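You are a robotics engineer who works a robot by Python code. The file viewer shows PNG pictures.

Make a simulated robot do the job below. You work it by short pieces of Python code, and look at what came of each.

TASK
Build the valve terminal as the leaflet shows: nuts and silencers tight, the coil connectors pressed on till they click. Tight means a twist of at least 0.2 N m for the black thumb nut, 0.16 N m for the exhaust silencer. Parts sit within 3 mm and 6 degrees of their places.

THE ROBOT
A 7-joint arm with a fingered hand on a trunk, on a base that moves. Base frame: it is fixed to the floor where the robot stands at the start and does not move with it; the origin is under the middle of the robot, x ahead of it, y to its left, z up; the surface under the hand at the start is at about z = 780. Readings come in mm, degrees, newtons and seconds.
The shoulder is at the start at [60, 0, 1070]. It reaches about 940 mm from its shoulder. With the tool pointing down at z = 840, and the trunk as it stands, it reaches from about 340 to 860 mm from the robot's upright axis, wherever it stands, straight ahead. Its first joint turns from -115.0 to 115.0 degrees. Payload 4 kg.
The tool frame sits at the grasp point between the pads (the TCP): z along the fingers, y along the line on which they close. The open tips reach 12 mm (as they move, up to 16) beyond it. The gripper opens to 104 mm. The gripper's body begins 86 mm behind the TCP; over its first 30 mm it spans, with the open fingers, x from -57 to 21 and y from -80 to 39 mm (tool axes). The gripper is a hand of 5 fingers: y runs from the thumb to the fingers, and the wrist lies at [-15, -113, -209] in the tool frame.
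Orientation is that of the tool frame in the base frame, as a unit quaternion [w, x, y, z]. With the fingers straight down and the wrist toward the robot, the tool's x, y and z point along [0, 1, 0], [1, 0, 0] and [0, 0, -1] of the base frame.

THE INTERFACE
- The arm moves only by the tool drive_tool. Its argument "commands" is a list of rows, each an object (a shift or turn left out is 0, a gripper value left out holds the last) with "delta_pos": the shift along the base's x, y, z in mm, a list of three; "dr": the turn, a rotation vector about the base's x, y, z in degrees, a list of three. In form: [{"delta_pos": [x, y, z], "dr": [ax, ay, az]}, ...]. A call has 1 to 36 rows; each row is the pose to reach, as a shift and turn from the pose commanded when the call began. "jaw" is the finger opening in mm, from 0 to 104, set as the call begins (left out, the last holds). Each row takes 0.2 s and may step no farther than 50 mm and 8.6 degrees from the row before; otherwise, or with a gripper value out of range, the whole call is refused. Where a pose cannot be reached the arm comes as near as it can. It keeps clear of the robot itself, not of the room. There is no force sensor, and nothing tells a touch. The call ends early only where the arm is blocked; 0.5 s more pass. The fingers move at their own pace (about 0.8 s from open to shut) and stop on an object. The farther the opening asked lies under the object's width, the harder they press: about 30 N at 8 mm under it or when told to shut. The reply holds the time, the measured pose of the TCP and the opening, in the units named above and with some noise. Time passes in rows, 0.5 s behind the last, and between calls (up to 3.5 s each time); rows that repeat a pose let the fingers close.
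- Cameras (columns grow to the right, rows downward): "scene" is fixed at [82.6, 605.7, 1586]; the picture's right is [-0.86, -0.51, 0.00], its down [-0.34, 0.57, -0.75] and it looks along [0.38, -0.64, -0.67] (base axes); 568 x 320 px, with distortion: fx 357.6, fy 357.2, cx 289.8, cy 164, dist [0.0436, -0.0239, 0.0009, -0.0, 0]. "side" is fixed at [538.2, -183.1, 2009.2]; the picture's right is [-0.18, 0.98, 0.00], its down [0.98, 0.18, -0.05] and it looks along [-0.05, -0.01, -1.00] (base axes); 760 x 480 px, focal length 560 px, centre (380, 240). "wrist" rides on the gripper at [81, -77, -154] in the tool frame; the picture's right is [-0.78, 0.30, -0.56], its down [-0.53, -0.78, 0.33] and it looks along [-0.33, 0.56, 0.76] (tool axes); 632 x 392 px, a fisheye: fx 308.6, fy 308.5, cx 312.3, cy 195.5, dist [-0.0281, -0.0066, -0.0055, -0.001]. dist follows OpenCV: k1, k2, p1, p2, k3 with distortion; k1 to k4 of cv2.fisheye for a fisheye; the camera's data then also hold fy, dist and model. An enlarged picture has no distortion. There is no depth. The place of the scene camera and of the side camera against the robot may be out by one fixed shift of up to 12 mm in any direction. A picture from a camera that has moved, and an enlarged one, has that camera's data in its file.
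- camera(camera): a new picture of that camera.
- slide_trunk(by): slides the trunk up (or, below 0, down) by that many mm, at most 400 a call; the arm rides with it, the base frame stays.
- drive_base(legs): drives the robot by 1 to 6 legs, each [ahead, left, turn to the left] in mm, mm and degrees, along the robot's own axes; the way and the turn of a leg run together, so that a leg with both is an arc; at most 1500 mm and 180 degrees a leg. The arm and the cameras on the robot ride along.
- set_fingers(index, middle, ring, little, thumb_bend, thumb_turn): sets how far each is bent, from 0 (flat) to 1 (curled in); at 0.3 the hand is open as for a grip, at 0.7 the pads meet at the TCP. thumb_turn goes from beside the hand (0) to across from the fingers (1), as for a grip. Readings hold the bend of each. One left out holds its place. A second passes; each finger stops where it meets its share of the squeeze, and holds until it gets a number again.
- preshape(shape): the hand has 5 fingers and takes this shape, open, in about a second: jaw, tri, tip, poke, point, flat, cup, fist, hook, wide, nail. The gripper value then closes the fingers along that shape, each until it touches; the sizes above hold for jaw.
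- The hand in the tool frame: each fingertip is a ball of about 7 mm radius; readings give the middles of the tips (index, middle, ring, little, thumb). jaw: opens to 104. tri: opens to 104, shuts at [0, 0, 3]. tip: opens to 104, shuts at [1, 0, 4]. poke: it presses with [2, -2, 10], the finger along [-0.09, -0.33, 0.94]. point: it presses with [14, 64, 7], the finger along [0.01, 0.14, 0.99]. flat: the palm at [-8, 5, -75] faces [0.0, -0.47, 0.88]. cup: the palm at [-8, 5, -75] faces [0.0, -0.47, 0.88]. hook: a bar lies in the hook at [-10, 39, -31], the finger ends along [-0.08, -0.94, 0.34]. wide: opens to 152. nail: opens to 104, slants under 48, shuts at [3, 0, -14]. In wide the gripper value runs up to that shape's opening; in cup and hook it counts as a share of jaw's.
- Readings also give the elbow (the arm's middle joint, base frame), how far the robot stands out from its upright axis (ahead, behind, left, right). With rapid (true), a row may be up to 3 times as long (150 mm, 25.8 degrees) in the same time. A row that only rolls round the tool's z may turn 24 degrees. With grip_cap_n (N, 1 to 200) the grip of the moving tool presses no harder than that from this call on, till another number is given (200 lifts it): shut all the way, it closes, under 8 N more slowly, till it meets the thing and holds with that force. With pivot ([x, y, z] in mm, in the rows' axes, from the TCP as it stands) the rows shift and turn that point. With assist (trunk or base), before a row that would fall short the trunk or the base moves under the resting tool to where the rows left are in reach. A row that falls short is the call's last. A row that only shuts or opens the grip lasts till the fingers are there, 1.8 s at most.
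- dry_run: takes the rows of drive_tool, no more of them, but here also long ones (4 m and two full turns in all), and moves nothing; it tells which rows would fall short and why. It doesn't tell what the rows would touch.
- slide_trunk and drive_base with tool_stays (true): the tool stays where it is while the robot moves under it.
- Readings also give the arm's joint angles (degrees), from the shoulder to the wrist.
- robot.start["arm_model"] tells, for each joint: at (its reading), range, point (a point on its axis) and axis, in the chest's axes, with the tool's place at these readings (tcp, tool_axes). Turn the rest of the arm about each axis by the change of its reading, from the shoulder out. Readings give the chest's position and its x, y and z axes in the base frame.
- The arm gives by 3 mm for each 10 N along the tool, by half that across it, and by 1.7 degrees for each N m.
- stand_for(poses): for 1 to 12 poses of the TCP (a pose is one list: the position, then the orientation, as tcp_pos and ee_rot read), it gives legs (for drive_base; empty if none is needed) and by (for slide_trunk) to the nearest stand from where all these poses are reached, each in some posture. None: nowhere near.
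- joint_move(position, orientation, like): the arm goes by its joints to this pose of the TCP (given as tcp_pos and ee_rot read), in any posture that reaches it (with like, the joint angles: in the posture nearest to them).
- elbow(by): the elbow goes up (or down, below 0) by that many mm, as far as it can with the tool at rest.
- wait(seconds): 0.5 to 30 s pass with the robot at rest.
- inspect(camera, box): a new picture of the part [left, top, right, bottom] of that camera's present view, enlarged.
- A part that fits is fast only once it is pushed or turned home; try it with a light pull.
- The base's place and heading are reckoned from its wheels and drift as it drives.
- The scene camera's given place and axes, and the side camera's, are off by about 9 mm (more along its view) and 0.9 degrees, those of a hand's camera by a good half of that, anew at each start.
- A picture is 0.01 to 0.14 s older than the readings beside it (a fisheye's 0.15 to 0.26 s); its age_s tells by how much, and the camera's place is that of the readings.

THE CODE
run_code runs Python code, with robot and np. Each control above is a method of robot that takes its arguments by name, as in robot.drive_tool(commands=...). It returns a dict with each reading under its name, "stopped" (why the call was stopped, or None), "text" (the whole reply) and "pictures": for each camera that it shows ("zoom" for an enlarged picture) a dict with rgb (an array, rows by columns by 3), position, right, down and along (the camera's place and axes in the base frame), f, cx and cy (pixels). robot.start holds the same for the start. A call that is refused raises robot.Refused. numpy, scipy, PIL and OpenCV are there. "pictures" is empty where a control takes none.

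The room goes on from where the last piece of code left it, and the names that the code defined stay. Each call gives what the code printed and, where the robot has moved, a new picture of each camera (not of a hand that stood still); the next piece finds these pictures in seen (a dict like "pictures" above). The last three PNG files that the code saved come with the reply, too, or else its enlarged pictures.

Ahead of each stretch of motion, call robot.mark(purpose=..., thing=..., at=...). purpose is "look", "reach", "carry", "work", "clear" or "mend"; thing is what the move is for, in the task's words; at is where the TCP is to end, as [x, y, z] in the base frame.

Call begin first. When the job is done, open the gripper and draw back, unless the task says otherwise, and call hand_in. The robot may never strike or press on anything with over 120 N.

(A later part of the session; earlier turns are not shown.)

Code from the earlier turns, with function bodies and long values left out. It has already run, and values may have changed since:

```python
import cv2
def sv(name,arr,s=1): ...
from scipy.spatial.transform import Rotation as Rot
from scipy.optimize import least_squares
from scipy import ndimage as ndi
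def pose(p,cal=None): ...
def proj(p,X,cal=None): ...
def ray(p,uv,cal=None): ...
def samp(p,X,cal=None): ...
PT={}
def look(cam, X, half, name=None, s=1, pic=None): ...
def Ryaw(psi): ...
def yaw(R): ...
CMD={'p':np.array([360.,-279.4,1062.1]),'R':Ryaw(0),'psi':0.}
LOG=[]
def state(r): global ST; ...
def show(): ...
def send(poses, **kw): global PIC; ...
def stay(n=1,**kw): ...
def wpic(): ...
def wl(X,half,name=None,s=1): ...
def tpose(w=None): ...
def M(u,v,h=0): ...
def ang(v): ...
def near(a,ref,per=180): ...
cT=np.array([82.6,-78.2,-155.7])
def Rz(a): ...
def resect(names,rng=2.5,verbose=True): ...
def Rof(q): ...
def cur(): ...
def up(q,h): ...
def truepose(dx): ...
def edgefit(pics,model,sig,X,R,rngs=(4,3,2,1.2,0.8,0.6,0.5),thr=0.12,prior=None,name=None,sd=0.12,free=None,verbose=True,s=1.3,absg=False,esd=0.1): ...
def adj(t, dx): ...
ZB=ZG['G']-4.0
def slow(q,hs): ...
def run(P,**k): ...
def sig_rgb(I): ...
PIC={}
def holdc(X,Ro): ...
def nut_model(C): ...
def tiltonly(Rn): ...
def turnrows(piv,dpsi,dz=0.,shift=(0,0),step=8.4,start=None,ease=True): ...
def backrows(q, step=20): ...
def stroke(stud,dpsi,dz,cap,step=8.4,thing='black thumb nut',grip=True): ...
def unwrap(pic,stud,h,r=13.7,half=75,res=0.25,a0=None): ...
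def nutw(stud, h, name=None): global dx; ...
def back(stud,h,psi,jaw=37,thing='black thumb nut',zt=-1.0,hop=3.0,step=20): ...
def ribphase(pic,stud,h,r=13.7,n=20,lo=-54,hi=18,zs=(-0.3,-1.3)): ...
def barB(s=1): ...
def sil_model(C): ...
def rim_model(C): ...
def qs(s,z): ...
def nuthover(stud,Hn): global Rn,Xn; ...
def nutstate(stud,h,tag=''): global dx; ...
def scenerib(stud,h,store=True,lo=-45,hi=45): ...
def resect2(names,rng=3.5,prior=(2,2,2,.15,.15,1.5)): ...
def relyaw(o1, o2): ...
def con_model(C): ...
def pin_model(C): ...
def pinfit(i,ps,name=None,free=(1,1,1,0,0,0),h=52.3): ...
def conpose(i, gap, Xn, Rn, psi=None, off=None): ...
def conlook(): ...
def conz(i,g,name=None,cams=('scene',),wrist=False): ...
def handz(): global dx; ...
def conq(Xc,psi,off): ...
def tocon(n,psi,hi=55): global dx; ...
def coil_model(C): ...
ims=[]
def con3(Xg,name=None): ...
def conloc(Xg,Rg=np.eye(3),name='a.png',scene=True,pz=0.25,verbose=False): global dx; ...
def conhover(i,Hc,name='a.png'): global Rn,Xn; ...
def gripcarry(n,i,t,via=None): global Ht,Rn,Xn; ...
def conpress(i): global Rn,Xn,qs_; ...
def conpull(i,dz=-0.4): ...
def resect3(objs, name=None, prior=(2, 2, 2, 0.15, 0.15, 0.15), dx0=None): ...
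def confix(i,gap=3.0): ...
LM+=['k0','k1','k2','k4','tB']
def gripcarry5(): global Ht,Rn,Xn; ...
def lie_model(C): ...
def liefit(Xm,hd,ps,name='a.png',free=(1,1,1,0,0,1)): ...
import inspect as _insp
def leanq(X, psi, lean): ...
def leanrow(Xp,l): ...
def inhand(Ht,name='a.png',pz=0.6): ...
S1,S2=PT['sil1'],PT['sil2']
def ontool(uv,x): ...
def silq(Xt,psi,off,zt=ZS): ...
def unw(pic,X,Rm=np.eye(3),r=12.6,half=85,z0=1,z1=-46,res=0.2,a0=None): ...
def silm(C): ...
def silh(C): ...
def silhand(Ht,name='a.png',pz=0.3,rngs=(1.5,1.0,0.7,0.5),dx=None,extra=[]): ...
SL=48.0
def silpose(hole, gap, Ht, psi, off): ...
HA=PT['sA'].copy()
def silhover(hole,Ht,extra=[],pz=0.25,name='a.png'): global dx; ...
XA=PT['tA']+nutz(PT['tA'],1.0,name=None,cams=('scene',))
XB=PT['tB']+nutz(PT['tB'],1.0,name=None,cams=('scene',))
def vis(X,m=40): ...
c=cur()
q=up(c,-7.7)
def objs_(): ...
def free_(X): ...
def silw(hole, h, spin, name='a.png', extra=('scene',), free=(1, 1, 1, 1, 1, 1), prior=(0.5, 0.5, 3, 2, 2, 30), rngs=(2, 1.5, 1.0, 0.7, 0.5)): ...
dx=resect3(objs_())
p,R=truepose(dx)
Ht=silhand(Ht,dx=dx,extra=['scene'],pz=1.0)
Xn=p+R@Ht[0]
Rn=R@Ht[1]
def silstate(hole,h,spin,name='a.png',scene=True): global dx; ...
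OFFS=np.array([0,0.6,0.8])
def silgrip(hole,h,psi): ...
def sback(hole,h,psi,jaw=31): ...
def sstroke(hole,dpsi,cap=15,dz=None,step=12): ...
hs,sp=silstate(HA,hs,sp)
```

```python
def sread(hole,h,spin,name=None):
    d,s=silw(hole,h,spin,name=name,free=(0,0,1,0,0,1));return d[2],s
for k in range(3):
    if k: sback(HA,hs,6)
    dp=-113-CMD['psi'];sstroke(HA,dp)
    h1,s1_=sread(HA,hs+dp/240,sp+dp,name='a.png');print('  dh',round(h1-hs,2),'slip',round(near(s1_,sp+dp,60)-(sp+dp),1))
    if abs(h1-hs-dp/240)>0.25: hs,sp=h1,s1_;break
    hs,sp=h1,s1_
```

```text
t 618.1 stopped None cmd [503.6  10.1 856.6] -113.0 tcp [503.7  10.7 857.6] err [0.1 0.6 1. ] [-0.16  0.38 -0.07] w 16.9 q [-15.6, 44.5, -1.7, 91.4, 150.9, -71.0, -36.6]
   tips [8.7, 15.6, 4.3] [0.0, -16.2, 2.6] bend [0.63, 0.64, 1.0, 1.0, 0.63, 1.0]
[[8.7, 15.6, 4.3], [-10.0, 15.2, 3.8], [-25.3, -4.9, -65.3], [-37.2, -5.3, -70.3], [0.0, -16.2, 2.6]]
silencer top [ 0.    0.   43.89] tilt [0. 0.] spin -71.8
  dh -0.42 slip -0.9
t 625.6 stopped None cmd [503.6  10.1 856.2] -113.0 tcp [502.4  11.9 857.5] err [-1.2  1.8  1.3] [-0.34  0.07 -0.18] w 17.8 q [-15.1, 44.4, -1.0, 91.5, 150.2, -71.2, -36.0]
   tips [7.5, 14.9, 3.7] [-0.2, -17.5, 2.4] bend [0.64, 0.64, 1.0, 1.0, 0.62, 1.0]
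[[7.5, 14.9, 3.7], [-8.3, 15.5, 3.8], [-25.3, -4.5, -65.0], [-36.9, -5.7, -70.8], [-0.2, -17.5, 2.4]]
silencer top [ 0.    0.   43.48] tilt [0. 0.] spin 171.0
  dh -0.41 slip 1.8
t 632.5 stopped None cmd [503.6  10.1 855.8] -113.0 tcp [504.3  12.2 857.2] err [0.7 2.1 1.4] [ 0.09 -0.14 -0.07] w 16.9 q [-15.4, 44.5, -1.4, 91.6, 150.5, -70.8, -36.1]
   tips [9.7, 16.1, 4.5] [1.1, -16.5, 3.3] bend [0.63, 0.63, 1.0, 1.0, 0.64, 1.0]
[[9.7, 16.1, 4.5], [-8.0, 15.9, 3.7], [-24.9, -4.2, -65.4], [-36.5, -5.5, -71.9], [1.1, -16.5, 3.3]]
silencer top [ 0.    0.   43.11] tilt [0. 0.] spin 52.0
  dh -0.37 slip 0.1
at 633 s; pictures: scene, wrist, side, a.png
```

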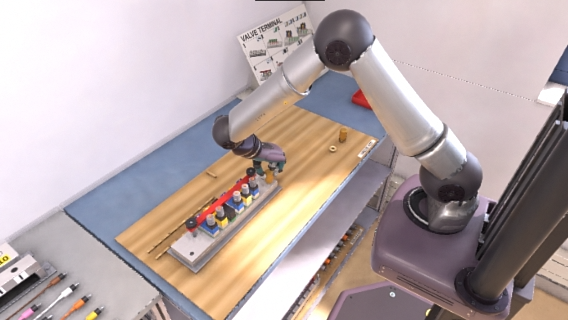

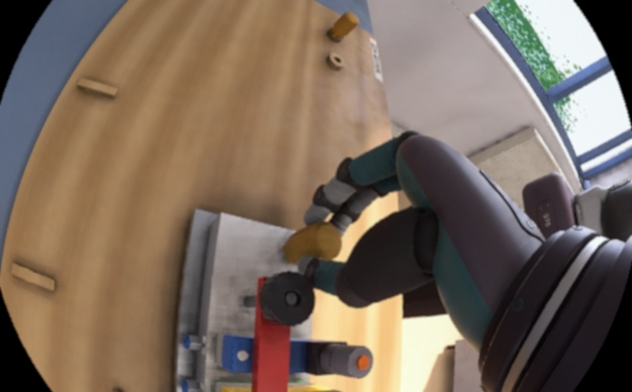

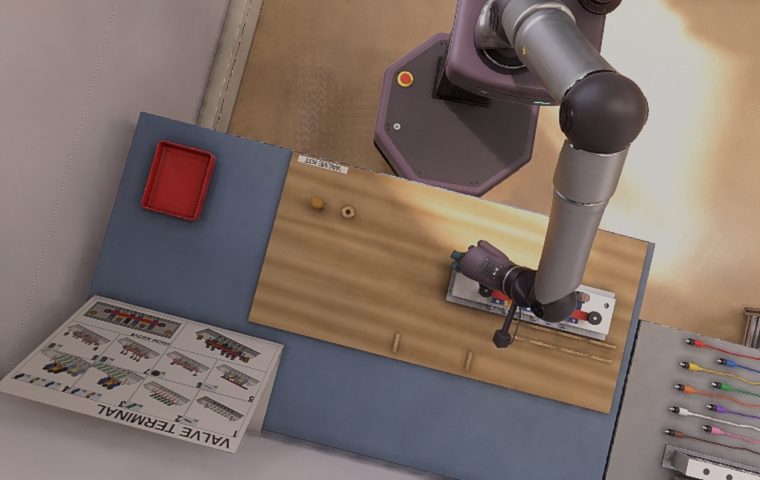

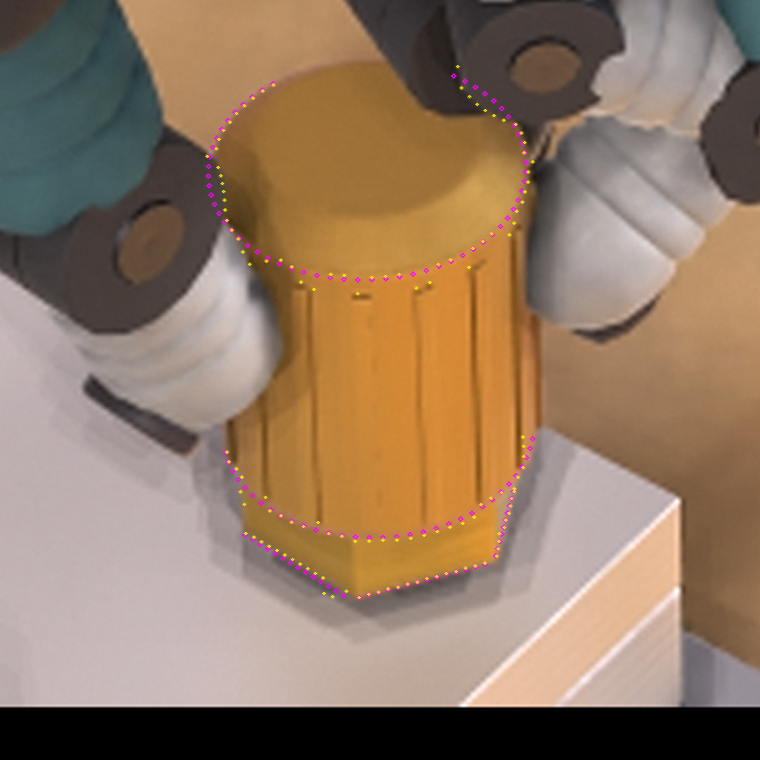

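```python
def sloop(hole,pS,pE,n,cap=15):
    global hs,sp
    for k in range(n):
        sback(hole,hs,pS)
        dp=pE-CMD['psi'];sstroke(hole,dp,cap=cap,dz=dp/288-0.2)
        h1,s1_=sread(hole,hs+dp/288,sp+dp,name='a.png');slip=near(s1_,sp+dp,60)-(sp+dp);print('  dh',round(h1-hs,2),'slip',round(slip,1))
        stop=abs(h1-hs-dp/288)>0.14 or abs(slip)>5 or ST['fingertips'][4][0]<-2.2 or ST['stopped']
        hs,sp=h1,s1_
        if stop: print('STOP');break
sloop(HA,6,-113,5)
```

```text
t 639.7 stopped None cmd [503.6  10.1 855.5] -113.0 tcp [504.5  12.6 856.7] err [0.9 2.5 1.2] [-0.34  0.07 -0.18] w 19.6 q [-15.5, 44.7, -1.4, 91.5, 150.4, -70.9, -36.0]
   tips [8.3, 16.3, 2.3] [1.2, -15.9, 3.6] bend [0.64, 0.63, 1.0, 1.0, 0.63, 1.0]
[[8.3, 16.3, 2.3], [-7.4, 16.2, 4.3], [-24.9, -4.8, -66.0], [-37.2, -5.1, -70.3], [1.2, -15.9, 3.6]]
silencer top [ 0.    0.   42.67] tilt [0. 0.] spin -65.3
  dh -0.44 slip 1.6
t 647.3 stopped None cmd [503.6  10.1 855. ] -113.0 tcp [504.7  11.8 856.7] err [1.1 1.7 1.7] [-0.22  0.05 -0.07] w 17.9 q [-15.4, 44.8, -1.3, 91.4, 150.4, -71.1, -35.9]
   tips [9.3, 15.5, 3.0] [-0.7, -15.7, 1.4] bend [0.64, 0.64, 1.0, 1.0, 0.63, 1.0]
[[9.3, 15.5, 3.0], [-9.3, 14.9, 3.8], [-25.6, -4.1, -64.8], [-37.3, -5.9, -70.1], [-0.7, -15.7, 1.4]]
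silencer top [ 0.    0.   42.25] tilt [0. 0.] spin 176.0
  dh -0.42 slip 0.3
t 654.4 stopped None cmd [503.6  10.1 854.6] -113.0 tcp [504.2  12.  856.4] err [0.6 1.9 1.8] [-0.11  0.02  0.04] w 18.0 q [-14.9, 44.6, -0.8, 91.6, 150.1, -70.9, -35.8]
   tips [9.0, 15.6, 2.9] [0.2, -16.1, 1.8] bend [0.64, 0.64, 1.0, 1.0, 0.63, 1.0]
[[9.0, 15.6, 2.9], [-8.6, 14.9, 3.8], [-25.1, -6.1, -65.0], [-37.2, -4.5, -69.9], [0.2, -16.1, 1.8]]
silencer top [ 0.   0.  41.8] tilt [0. 0.] spin 63.0
  dh -0.45 slip 6.0
STOP
at 654 s; pictures: scene, wrist, side, a.png
```

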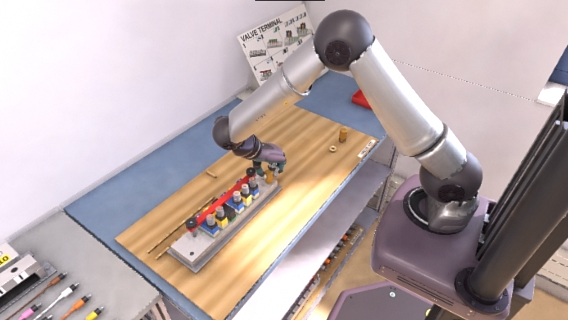

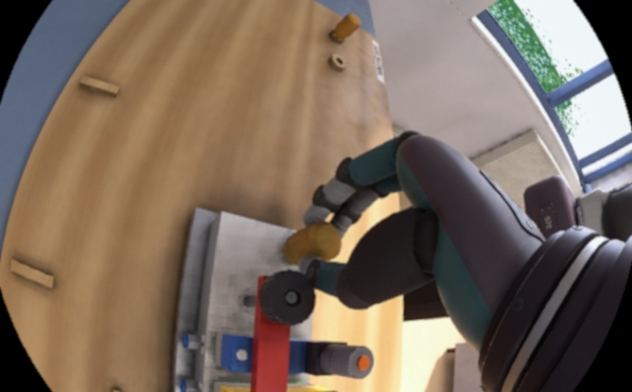

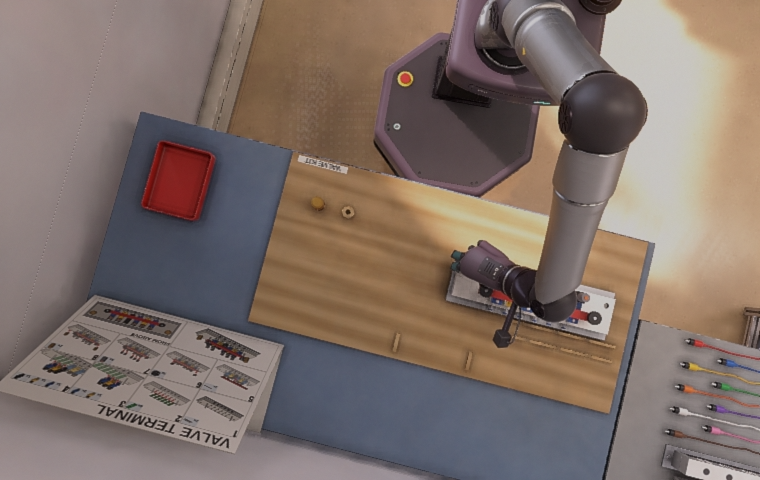

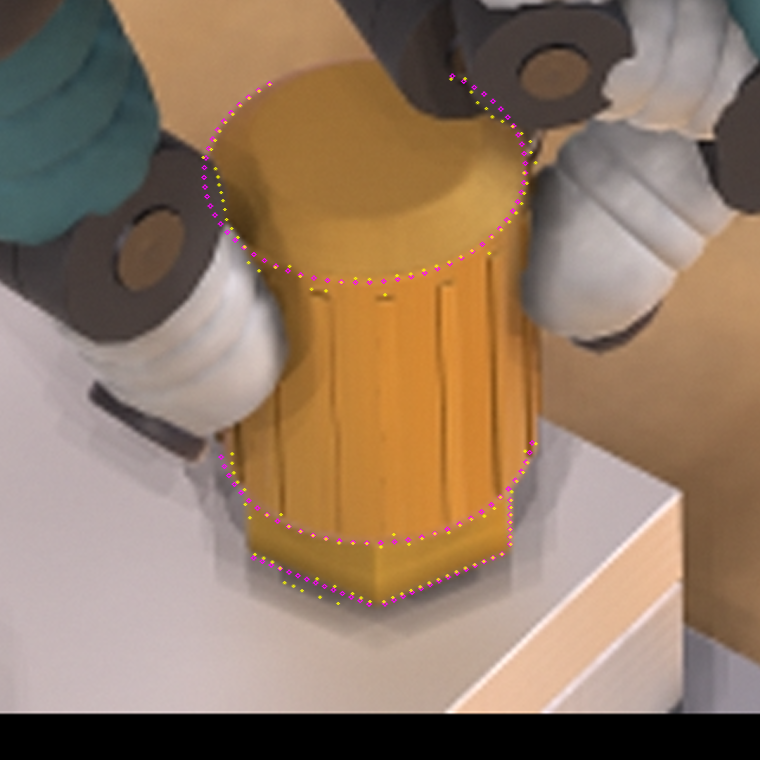

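```python
exec(_insp.getsource(sloop).replace('abs(slip)>5','abs(slip)>9'))
sloop(HA,6,-113,3)
```

```text
t 662.2 stopped None cmd [503.6  10.1 854.2] -113.0 tcp [503.6  12.1 856.5] err [0.  2.  2.3] [0.05 0.22 0.04] w 17.7 q [-15.2, 44.8, -1.3, 91.4, 150.6, -70.9, -36.4]
   tips [9.4, 15.4, 3.9] [-0.4, -16.5, 1.7] bend [0.64, 0.64, 1.0, 1.0, 0.63, 1.0]
[[9.4, 15.4, 3.9], [-8.8, 15.1, 3.8], [-25.3, -3.7, -64.7], [-36.8, -6.0, -71.1], [-0.4, -16.5, 1.7]]
silencer top [ 0.    0.   41.42] tilt [0. 0.] spin -51.6
  dh -0.38 slip 4.4
t 670.2 stopped None cmd [503.6  10.1 853.8] -113.0 tcp [503.9  11.2 855.7] err [0.3 1.1 1.9] [-0.22  0.05  0.16] w 16.5 q [-15.0, 44.7, -0.8, 91.6, 149.9, -70.8, -35.9]
   tips [9.1, 14.8, 4.5] [-2.2, -15.8, 2.6] bend [0.64, 0.64, 1.0, 1.0, 0.63, 1.0]
[[9.1, 14.8, 4.5], [-8.4, 14.9, 4.0], [-24.4, -3.9, -65.0], [-36.6, -5.1, -69.4], [-2.2, -15.8, 2.6]]
silencer top [ 0.    0.   40.89] tilt [0. 0.] spin -159.8
  dh -0.53 slip 10.8
STOP
at 670 s; pictures: scene, wrist, side, a.png
```

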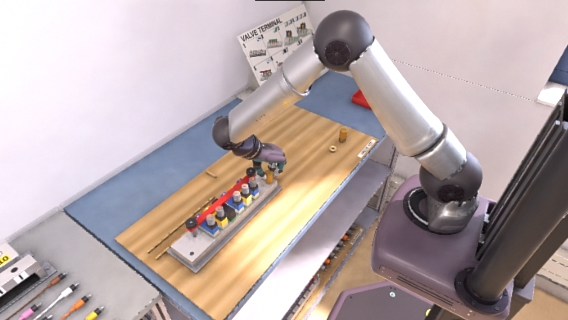

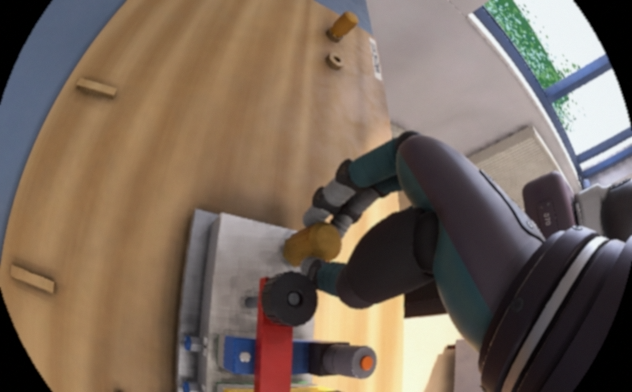

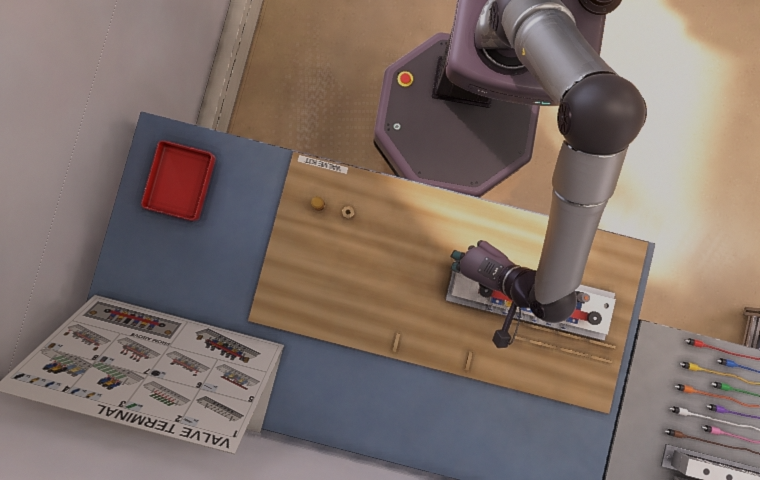

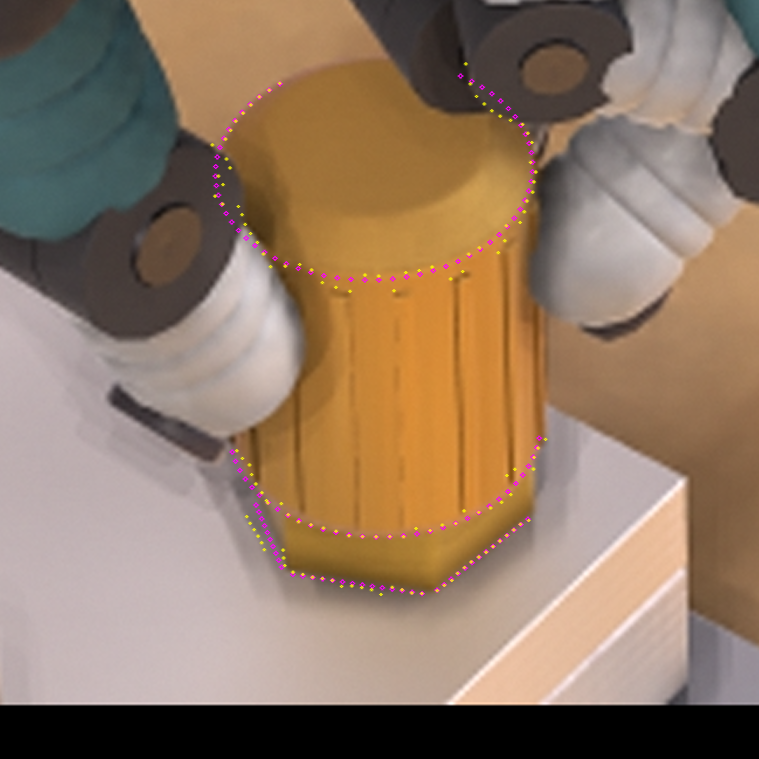

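```python
def patches(pts,half=14):
    wpic();out=[]
    for X in pts:
        if vis(X,22) and free_(X):
            d=np.linalg.norm(X-pose(PIC['wrist'])[0]);out.append((X,wl(X,half*max(1,d/150))))
    return out
def springback(A,B):
    # motion of the tool between two sets of patches taken at one commanded pose
    R=CMD['R'];p=CMD['p'];C=p+R@cT;Pw=[];D2=[]
    for (X,a) in A:
        b=[t for Y,t in B if np.allclose(X,Y)]
        if not b: continue
        b=b[0];Ra=tposeR(a);Rb=tposeR(b)
        # resample b into a's pixels as if the tool had not moved
        h,w=a['rgb'].shape[:2];uv=np.stack(np.meshgrid(np.arange(w)+.5,np.arange(h)+.5),-1)
        da=ray(a,uv)[1]@Ra@Rb.T;u2=(proj(b,pose(b)[0]+da*100)-0.5).astype(np.float32)
        g=lambda im:ndi.gaussian_filter(im.astype(np.float32).mean(2),1.5)
        Ia=g(a['rgb']);Ib=cv2.remap(g(b['rgb']),u2[...,0],u2[...,1],cv2.INTER_LINEAR,borderMode=cv2.BORDER_REPLICATE)
        m=w//5;T=Ia[m:-m,m:-m];res=cv2.matchTemplate(Ib,T,cv2.TM_CCOEFF_NORMED);j,i=np.unravel_index(res.argmax(),res.shape)
        if not(0<i<res.shape[1]-1 and 0<j<res.shape[0]-1) or res.max()<0.93: print('skip',X.round(),res.max());continue
        sub=lambda l,c,r:0.5*(l-r)/(l-2*c+r)
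        sh=np.array([i-m+sub(*res[j,i-1:i+2]),j-m+sub(*res[j-1:j+2,i])]);c0=np.array([w/2,h/2])
        d1=ray(a,c0)[1]@Ra@R.T;d2=ray(a,c0+sh)[1]@Ra@R.T;d1/=np.linalg.norm(d1);d2/=np.linalg.norm(d2)
        Pw.append(C+d1*np.linalg.norm(X-C));D2.append(d2)
    Pw=np.array(Pw);D2=np.array(D2);dist=np.linalg.norm(Pw-C,axis=1)[:,None]
    def f(x):
        Rr=Rot.from_rotvec(np.radians(x[3:])).as_matrix()
        return np.concatenate([(np.cross(Pw-(p+Rr@(C-p)+x[:3]),D2@Rr.T)/(dist*2e-4)).ravel(),x/np.array([1.5,1.5,1.5,.5,.5,1.5])])
    o=least_squares(f,np.zeros(6),loss='soft_l1');print(len(Pw),'patches; motion',o.x.round(2),'sd',np.sqrt(np.diag(np.linalg.inv(o.jac.T@o.jac))).round(2),'-> N m',round(-o.x[5]/1.7,2));return o.x
def tposeR(t): return t['Rtool']
_wl0=wl
def patches(pts,half=14):
    wpic();out=[]
    for X in pts:
        if vis(X,22) and free_(X):
            d=np.linalg.norm(X-pose(PIC['wrist'])[0]);t=wl(X,half*max(1,d/150))
            # the tool's axes that go with this zoom's own reading
            t['Rtool']=zoomR(t);out.append((X,t))
    return out
```

```text
at 670 s; pictures: none, as the robot has not moved
```

```python
def zoomR(t): return tpose()[1]
FP=[XA,XB]+[PT[k] for k in('k0','k1','k2','k4','k5','v0d','v1d','v2d','v4d','v5d')]+[S2.copy(),np.array([*S1[:2],ZB+10]),np.array([692,52,792.]),np.array([676,-108,792.]),np.array([643,355,792.]),np.array([611,358,792.]),np.array([592,122,792.]),np.array([625,120,792.])]
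FP+=[M(su*171,sv_*41,0) for su in(-1,1) for sv_ in(-1,1)]
A_=patches(FP);print([X.round() for X,_ in A_])
sv('a.png',np.hstack([cv2.resize(t['rgb'],(250,250)) for _,t in A_]))
robot.mark(purpose='work',thing='exhaust silencer (open and turn back for the next stroke)',at=[float(v) for v in CMD['p']])
stay(1,jaw=31);B_=patches(FP);x=springback(A_,B_)
hs,sp=sread(HA,hs,sp)
```

```text
[array([538.,  47., 880.]), array([506.,  82., 894.]), array([555.,  78., 857.]), array([ 422., -257.,  796.]), array([692.,  52., 792.]), array([ 676., -108.,  792.]), array([563., -13., 822.])]
t 671.7 stopped None cmd [503.6  10.1 853.8] -113.0 tcp [503.3  11.  856.1] err [-0.3  0.9  2.3] [-0.14 -0.09 -0.07] w 30.1 q [-14.9, 44.6, -0.8, 91.7, 150.0, -70.8, -35.8]
   tips [9.2, 22.4, 4.2] [0.1, -23.2, 2.9] bend [0.57, 0.58, 0.95, 0.96, 0.59, 1.0]
7 patches; motion [-0.39 -0.75  0.01  0.09 -0.06 -0.18] sd [0.04 0.02 0.08 0.02 0.03 0.01] -> N m 0.11
silencer top [ 0.    0.   40.92] tilt [0. 0.] spin -159.5
at 672 s; pictures: scene, wrist, side, a.png
```

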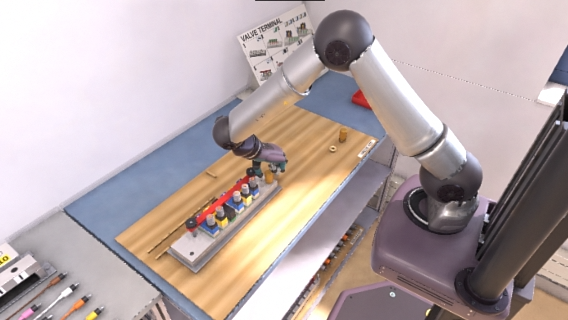

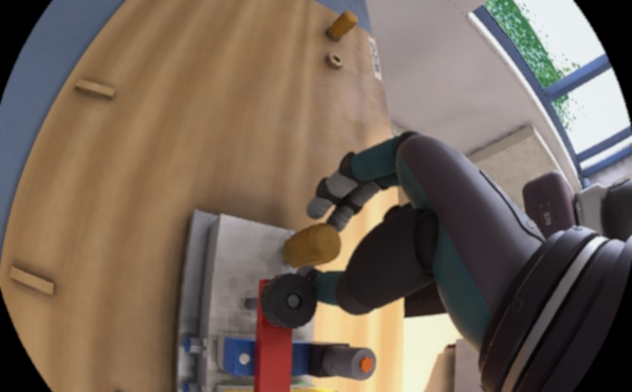

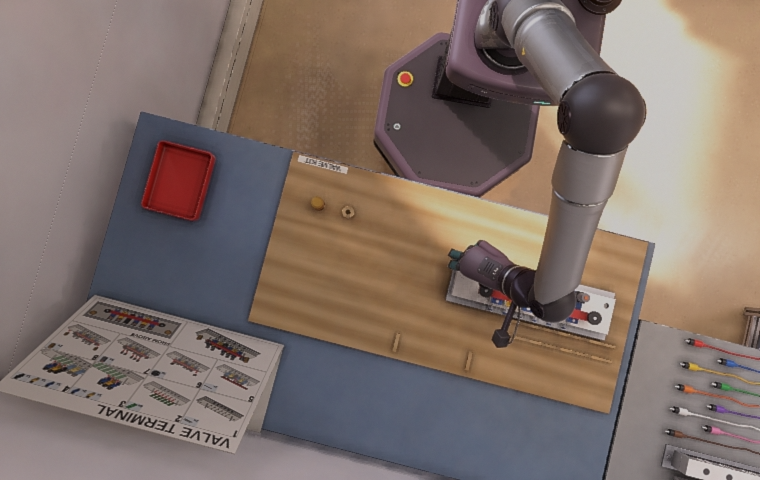

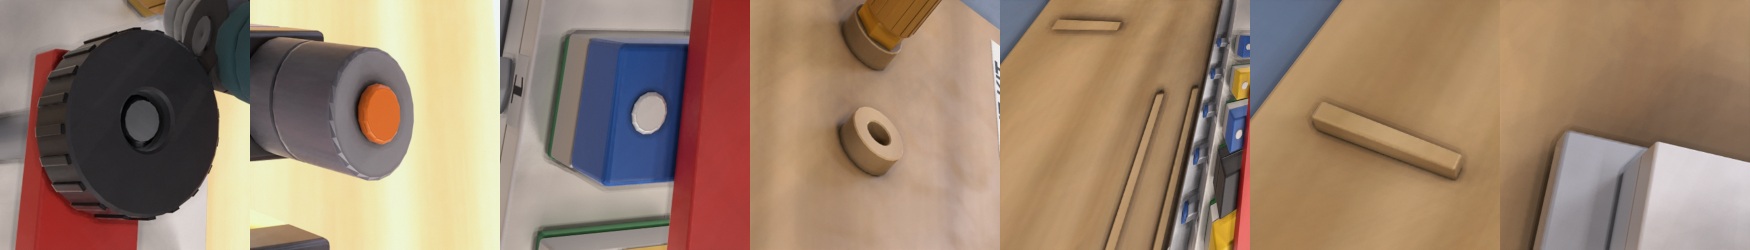

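```python
def sback(hole,h,psi,jaw=31):
    q=silgrip(hole,h,psi);c=cur();piv=hole-OFFS
    q1=silgrip(hole,h,c[3]+7*np.sign(psi-c[3]));P=[(q1[:3],Rof(q1),q1[3])]
    P+=turnrows(piv,psi-q1[3],step=21,start=P[0])
    robot.mark(purpose='work',thing='exhaust silencer (open and turn back for the next stroke)',at=[float(v) for v in q[:3]])
    if ST['gripper_width']>27: send(P)
    else: send([(CMD['p'].copy(),CMD['R'],CMD['psi'])]+P,jaw=jaw)
def spinscan(hole,h,name='a.png'):
    # hex angle (mod 60) without a prior, from the scene camera
    s_=look('scene',hole+[0,0,h-22],28);best=None
    g=ndi.gaussian_filter(sig_rgb(s_['rgb']),(0.8,0.8,0));C=pose(s_)[0]-hole-[0,0,h];sc=[]
    for a in np.arange(0,60,1.0):
        Rr=Rz(a);P,T,N=silh(C@Rr);k=P[:,2]<-39;Pw=hole+[0,0,h]+P[k]@Rr.T;Nw=N[k]@Rr.T
        v=lambda Q:samp(s_,Q[None])[0].astype(float)
        i_,o_=v(Pw+[0,0,0.7]),v(Pw+Nw*0.7)
        sc.append(((i_[:,0]-i_[:,2])-(o_[:,0]-o_[:,2])).mean())
    return float(np.argmax(sc))
sback(HA,hs,6);sstroke(HA,-70,cap=15,dz=-0.3)
a=spinscan(HA,hs-0.15);h1,s1_=sread(HA,hs-0.15,a,name='a.png');print('turned',(sp-s1_)%60,'(mod 60) dh',h1-hs)
```

```text
t 677.5 stopped None cmd [502.8  10.3 853.6] -64.0 tcp [499.2   8.7 854.7] err [-3.6 -1.6  1.1] [-0.64  0.21  0.24] w 15.2 q [-20.5, 34.9, -6.0, 112.1, 123.7, -41.3, -54.2]
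   tips [8.8, 15.9, 3.6] [-6.1, -14.0, 2.6] bend [0.62, 0.68, 1.0, 1.0, 0.64, 1.0]
[[8.8, 15.9, 3.6], [-9.9, 12.0, 1.8], [-24.4, -3.4, -66.2], [-36.9, -5.5, -71.1], [-6.1, -14.0, 2.6]]
silencer top [ 0.    0.   40.83] tilt [0. 0.] spin 11.0
turned 9.544386433561442 (mod 60) dh -0.09144176427241746
at 677 s; pictures: scene, wrist, side, a.png
```

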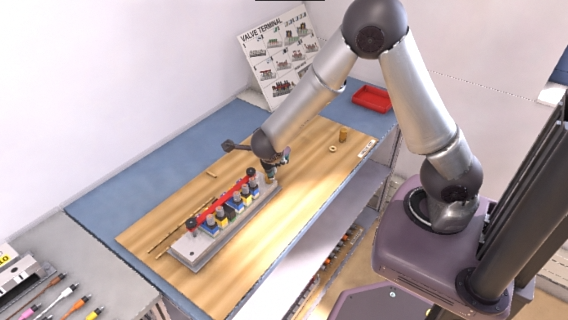

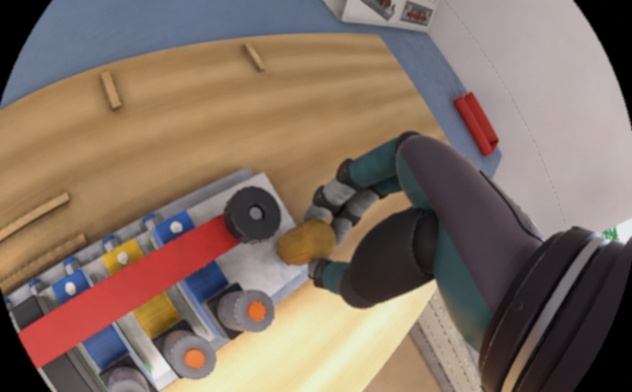

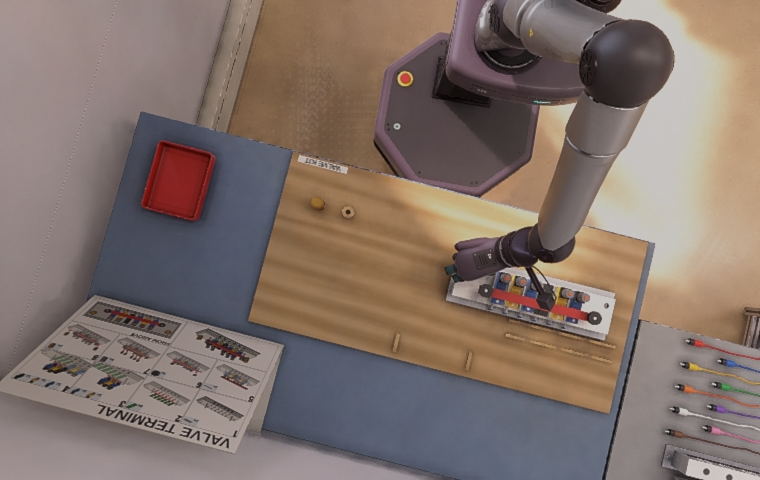

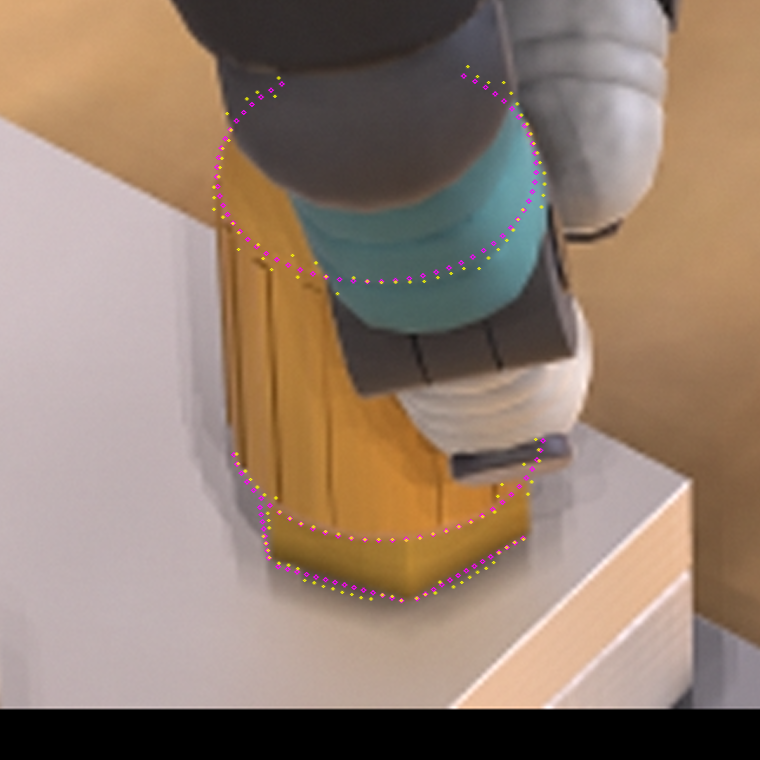

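```python
A_=patches(FP)
robot.mark(purpose='work',thing='exhaust silencer (open)',at=[float(v) for v in CMD['p']])
stay(1,jaw=32);B_=patches(FP);x=springback(A_,B_)
hs2,sp2=sread(HA,h1,s1_,name='a.png')
hs2,sp2=silstate(HA,hs2,sp2,scene=False,name='b.png')
```

```text
t 679.0 stopped None cmd [502.8  10.3 853.6] -64.0 tcp [502.8  10.9 856.3] err [-0.   0.6  2.7] [-0.25  0.06  0.13] w 31.4 q [-20.1, 34.9, -5.4, 111.7, 123.7, -41.4, -54.2]
   tips [7.6, 23.1, 3.9] [0.2, -23.6, 2.7] bend [0.57, 0.57, 0.95, 0.96, 0.58, 1.0]
skip [557. 110. 857.] 0.90920097
skip [560. 142. 857.] 0.90888524
skip [563. -13. 822.] 0.91085297
8 patches; motion [ 3.56  2.8   0.87  0.37 -0.14 -0.07] sd [0.03 0.04 0.11 0.02 0.03 0.02] -> N m 0.04
silencer top [ 0.    0.   41.05] tilt [0. 0.] spin 11.3
fit [('wrist', 88, 189, 0.068), ('wrist', 93, 189, 0.121)] e [-0.01  0.11] sd [0.12 0.13 0.23 0.13 0.13 0.09]
2 true-cmd [ 0.04 -0.39  0.55] top-hole [ 0.18 -0.23 41.1 ] tilt [-0.3 -0.7] spin 18.6 top in tool [ 0.13  0.3  -9.34]
at 679 s; pictures: scene, wrist, side, a.png, b.png
```

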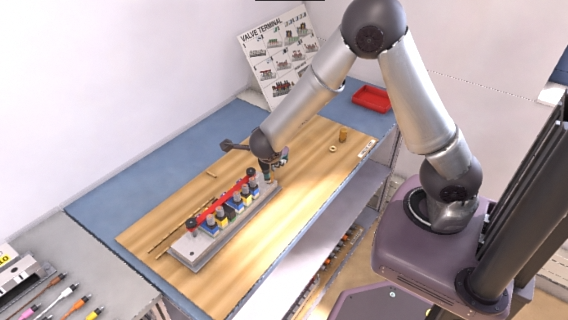

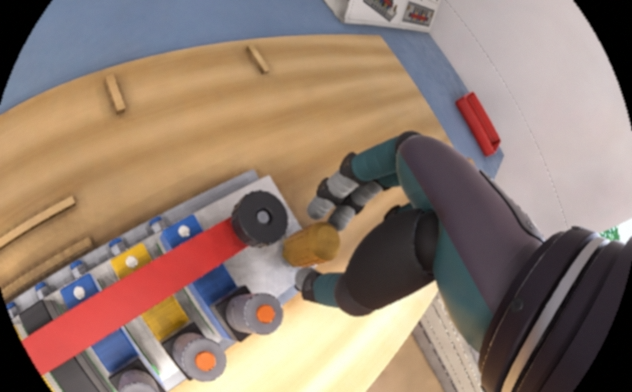

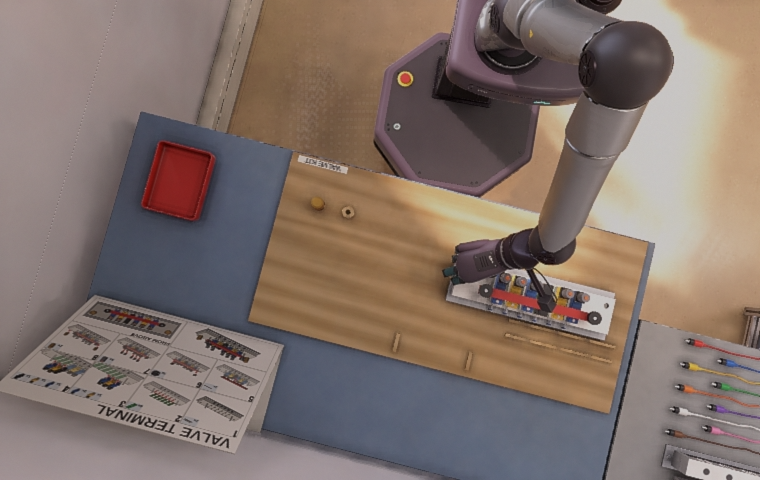

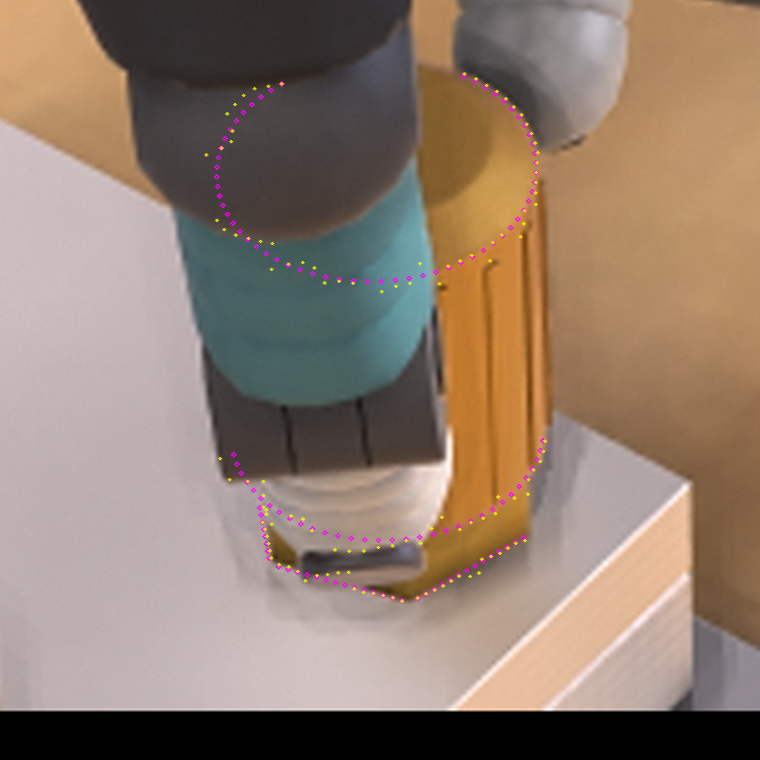

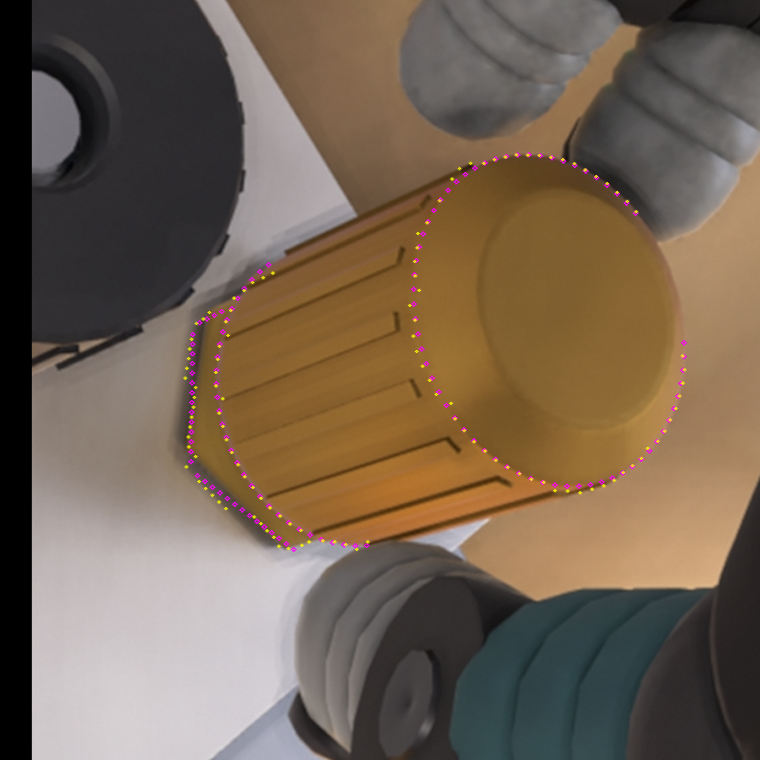

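```python
def ribs(hole,h):
    # rib angle (mod 22.5) in the room, from the wrist camera
    p,R=tpose();Xg=hole+[0,0,h];w=wl(Xg-[0,0,20],30)
    Xn,_=edgefit([w],silm,sig_rgb,Xg+(p-CMD['p'])-OFFS,np.eye(3),rngs=(2,1.2,.8,.5),thr=0.012,free=(1,1,0,0,0,0),esd=0.05,verbose=False)
    C=pose(w)[0]-Xn;a0=np.degrees(np.arctan2(C[1],C[0]));A=a0+np.arange(-56.25,11.25,0.2);Z=np.linspace(-5.6,-6.9,10)
    s=samp(w,Xn+np.stack(np.broadcast_arrays(12.7*np.cos(np.radians(A))[None],12.7*np.sin(np.radians(A))[None],Z[:,None]),-1)).astype(float).mean(2)
    s=s.std(0);z=((s-s.mean())*np.exp(1j*np.radians(A*16))).mean();ph=np.degrees(np.angle(z))/16-near(yaw(R),CMD['psi'],360)+CMD['psi']
    ims.append(unw(w,Xn,z0=-2,z1=-16,half=70,a0=a0));print('rib',round(ph%22.5,1),'amp',round(abs(z),2));return ph%22.5
def twist(hole,dpsi,cap,jaw=10):
    P=turnrows(hole-OFFS,dpsi,-0.1,step=6)
    robot.mark(purpose='work',thing='exhaust silencer (tighten)',at=[float(v) for v in P[-1][0]])
    run([(CMD['p'].copy(),CMD['R'],CMD['psi'])]+P+[P[-1]],jaw=jaw,grip_cap_n=cap);print(ST['fingertips'])
ims=[];r0=ribs(HA,41.0)
twist(HA,-20,24);r1=ribs(HA,41.0);A_=patches(FP)
sv('a.png',np.vstack(ims));wl(HA+[0,0,25],35,'b.png');
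```

```text
rib 9.6 amp 3.71
t 681.5 stopped None cmd [503.1  10.3 853.5] -84.0 tcp [503.7  12.4 854.9] err [0.6 2.1 1.4] [0.  0.  0.3] w 15.9 q [-19.2, 38.8, -3.6, 103.8, 136.0, -53.9, -48.2]
   tips [9.5, 13.6, 2.9] [-4.2, -15.5, 1.7] bend [0.65, 0.64, 1.0, 1.0, 0.63, 1.0]
[[9.5, 13.6, 2.9], [-9.3, 15.0, 4.0], [-25.8, -5.3, -67.2], [-36.1, -5.1, -70.5], [-4.2, -15.5, 1.7]]
rib 9.2 amp 4.22
at 681 s; pictures: scene, wrist, side, a.png, b.png
```

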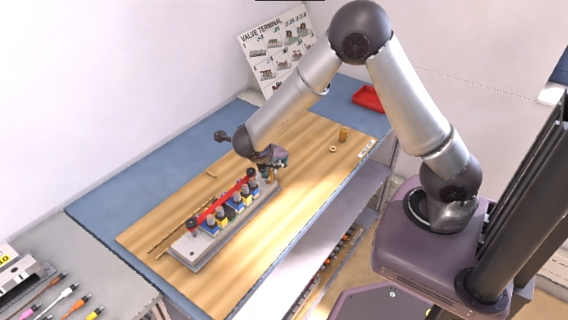

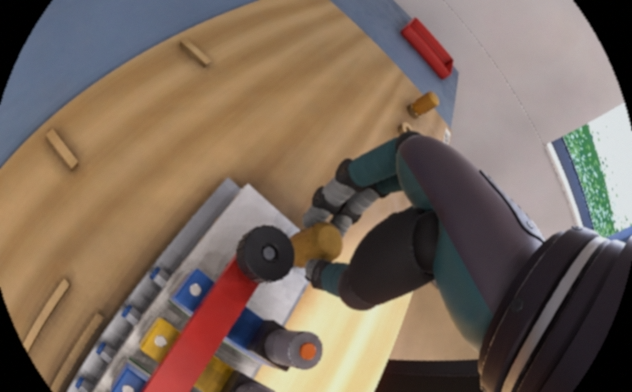

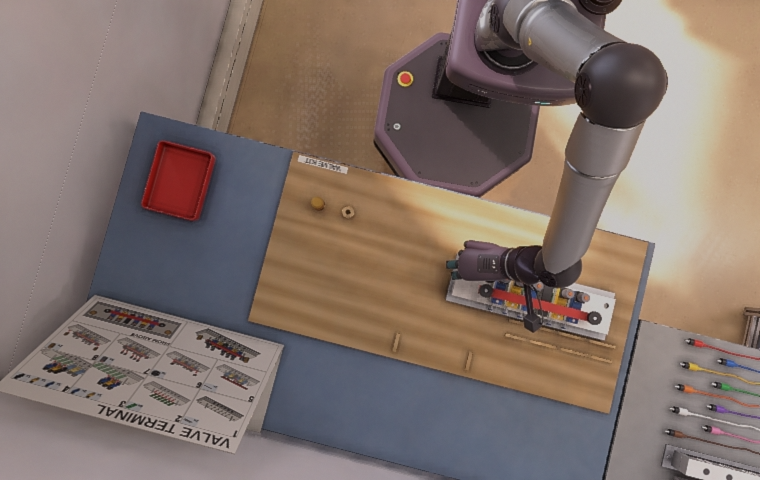

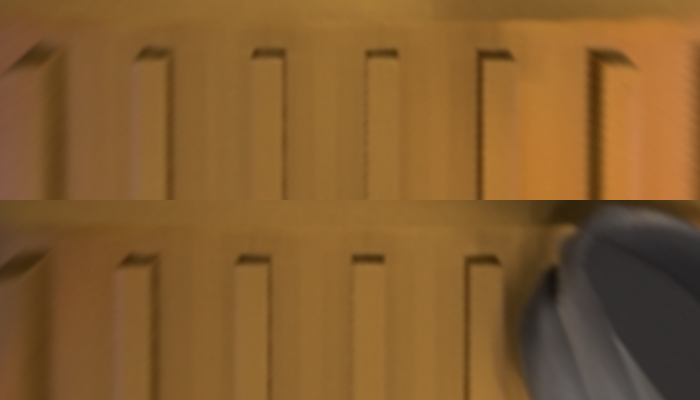

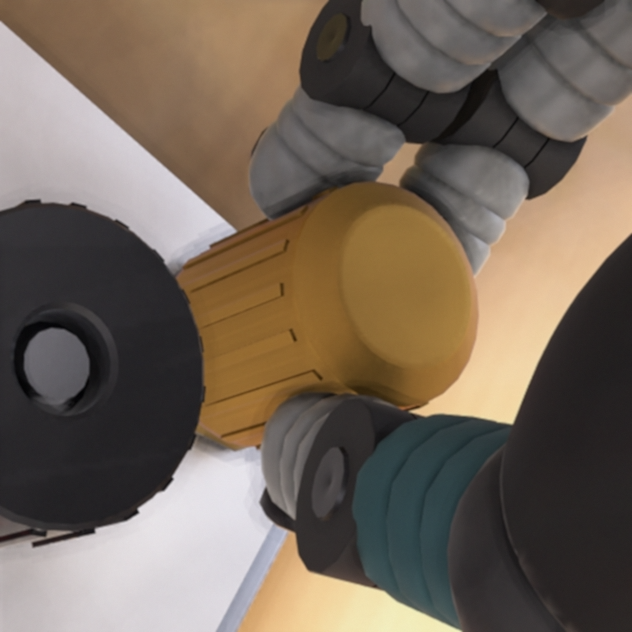

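```python
robot.mark(purpose='clear',thing='exhaust silencer',at=[float(v) for v in CMD['p']])
stay(1,jaw=34);B_=patches(FP);x=springback(A_,B_);r2=ribs(HA,41.0)
hs2,sp2=sread(HA,40.9,11,name='a.png')
```

```text
t 683.0 stopped None cmd [503.1  10.3 853.5] -84.0 tcp [503.4  12.  855.4] err [0.3 1.7 1.9] [-0.12  0.11 -0.04] w 36.3 q [-19.2, 38.8, -3.6, 103.7, 136.3, -54.2, -48.3]
   tips [9.1, 24.3, 3.5] [-0.8, -24.8, 2.0] bend [0.57, 0.57, 0.96, 0.96, 0.55, 1.0]
10 patches; motion [-0.8  -0.39  0.36 -0.    0.04 -0.26] sd [0.02 0.02 0.05 0.01 0.02 0.01] -> N m 0.15
rib 9.0 amp 4.63
silencer top [ 0.    0.   40.91] tilt [0. 0.] spin 9.8
at 683 s; pictures: scene, wrist, side, a.png
```

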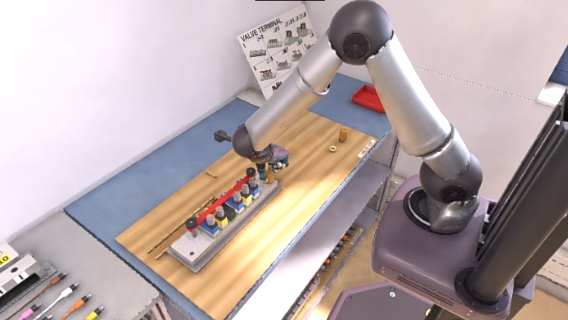

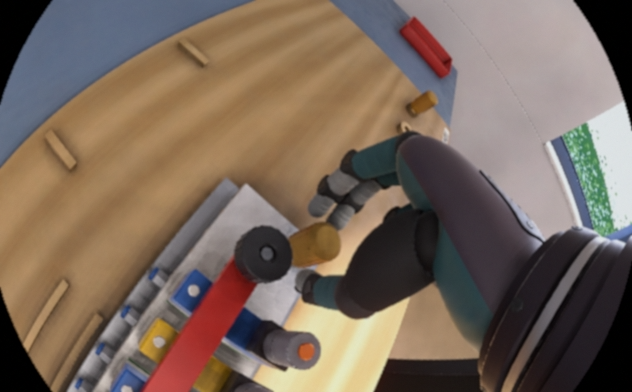

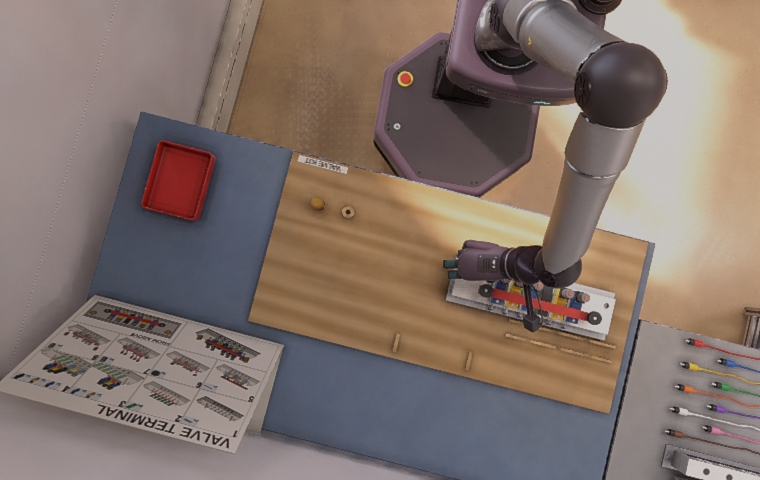

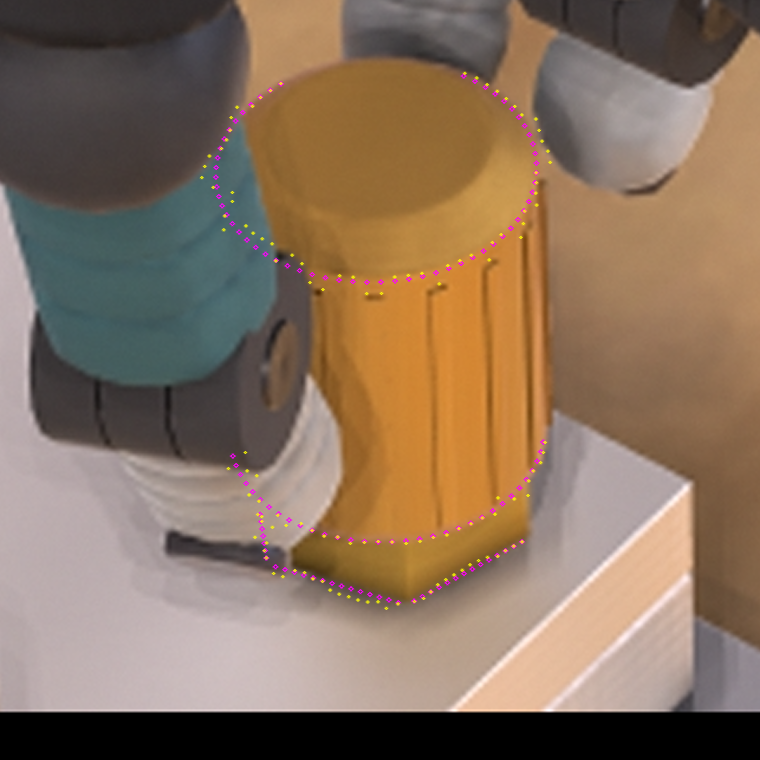

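```python
for c_,s_ in LOG:
    if s_.get('shape')=='tri' and s_['fingertips'][4][0]<-2.0:
        R_=Rot.from_quat(np.roll(s_['ee_rot'],-1)).as_matrix();e=np.degrees(Rot.from_matrix(R_@c_['R'].T).as_rotvec())
        print(s_['time_s'],c_['p'].round(1),round(c_['psi']),'dpos tool',((np.array(s_['tcp_pos'])-c_['p']-[0.3,1.2,1.4])@c_['R']).round(1),'rot',e.round(2),s_['gripper_width'],[s_['fingertips'][i] for i in(0,1,4)],s_['bend'])
```

```text
444.3 [555.8 270.8 878.3] 23 dpos tool [-0.5 -0.8 -0.7] rot [0.06 0.1  0.  ] 17.4 [[8.0, 15.5, 4.3], [-8.9, 15.0, 4.8], [-2.2, -16.8, 3.2]] [0.63, 0.64, 1.0, 1.0, 0.63, 1.0]
449.7 [555.6 270.1 878. ] -63 dpos tool [-0.1 -0.4 -0.9] rot [-0.17 -0.28  0.66] 17.7 [[9.2, 15.3, 4.7], [-8.9, 15.3, 3.6], [-3.4, -17.3, 3.0]] [0.64, 0.64, 1.0, 1.0, 0.62, 1.0]
461.7 [538.6  46.9 878. ] -17 dpos tool [-0.  -1.   0.2] rot [ 0.16 -0.02  0.49] 16.7 [[8.9, 14.5, 3.7], [-7.7, 16.4, 4.6], [-3.6, -17.0, 3.2]] [0.64, 0.64, 1.0, 1.0, 0.62, 1.0]
463.2 [538.6  46.8 878. ] -31 dpos tool [ 0.  -1.1 -0. ] rot [-0.21  0.14  0.75] 15.4 [[9.7, 15.6, 4.5], [-9.1, 14.7, 4.1], [-2.8, -17.4, 3.0]] [0.64, 0.64, 1.0, 1.0, 0.63, 1.0]
670.2 [503.6  10.1 853.8] -113 dpos tool [ 0.1  0.1 -0.5] rot [-0.22  0.05  0.16] 16.5 [[9.1, 14.8, 4.5], [-8.4, 14.9, 4.0], [-2.2, -15.8, 2.6]] [0.64, 0.64, 1.0, 1.0, 0.63, 1.0]
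677.5 [502.8  10.3 853.6] -64 dpos tool [-4.8  0.8  0.3] rot [-0.64  0.21  0.24] 15.2 [[8.8, 15.9, 3.6], [-9.9, 12.0, 1.8], [-6.1, -14.0, 2.6]] [0.62, 0.68, 1.0, 1.0, 0.64, 1.0]
681.5 [503.1  10.3 853.5] -84 dpos tool [ 0.3 -0.8  0. ] rot [0.  0.  0.3] 15.9 [[9.5, 13.6, 2.9], [-9.3, 15.0, 4.0], [-4.2, -15.5, 1.7]] [0.65, 0.64, 1.0, 1.0, 0.63, 1.0]
at 683 s; pictures: none, as the robot has not moved
```

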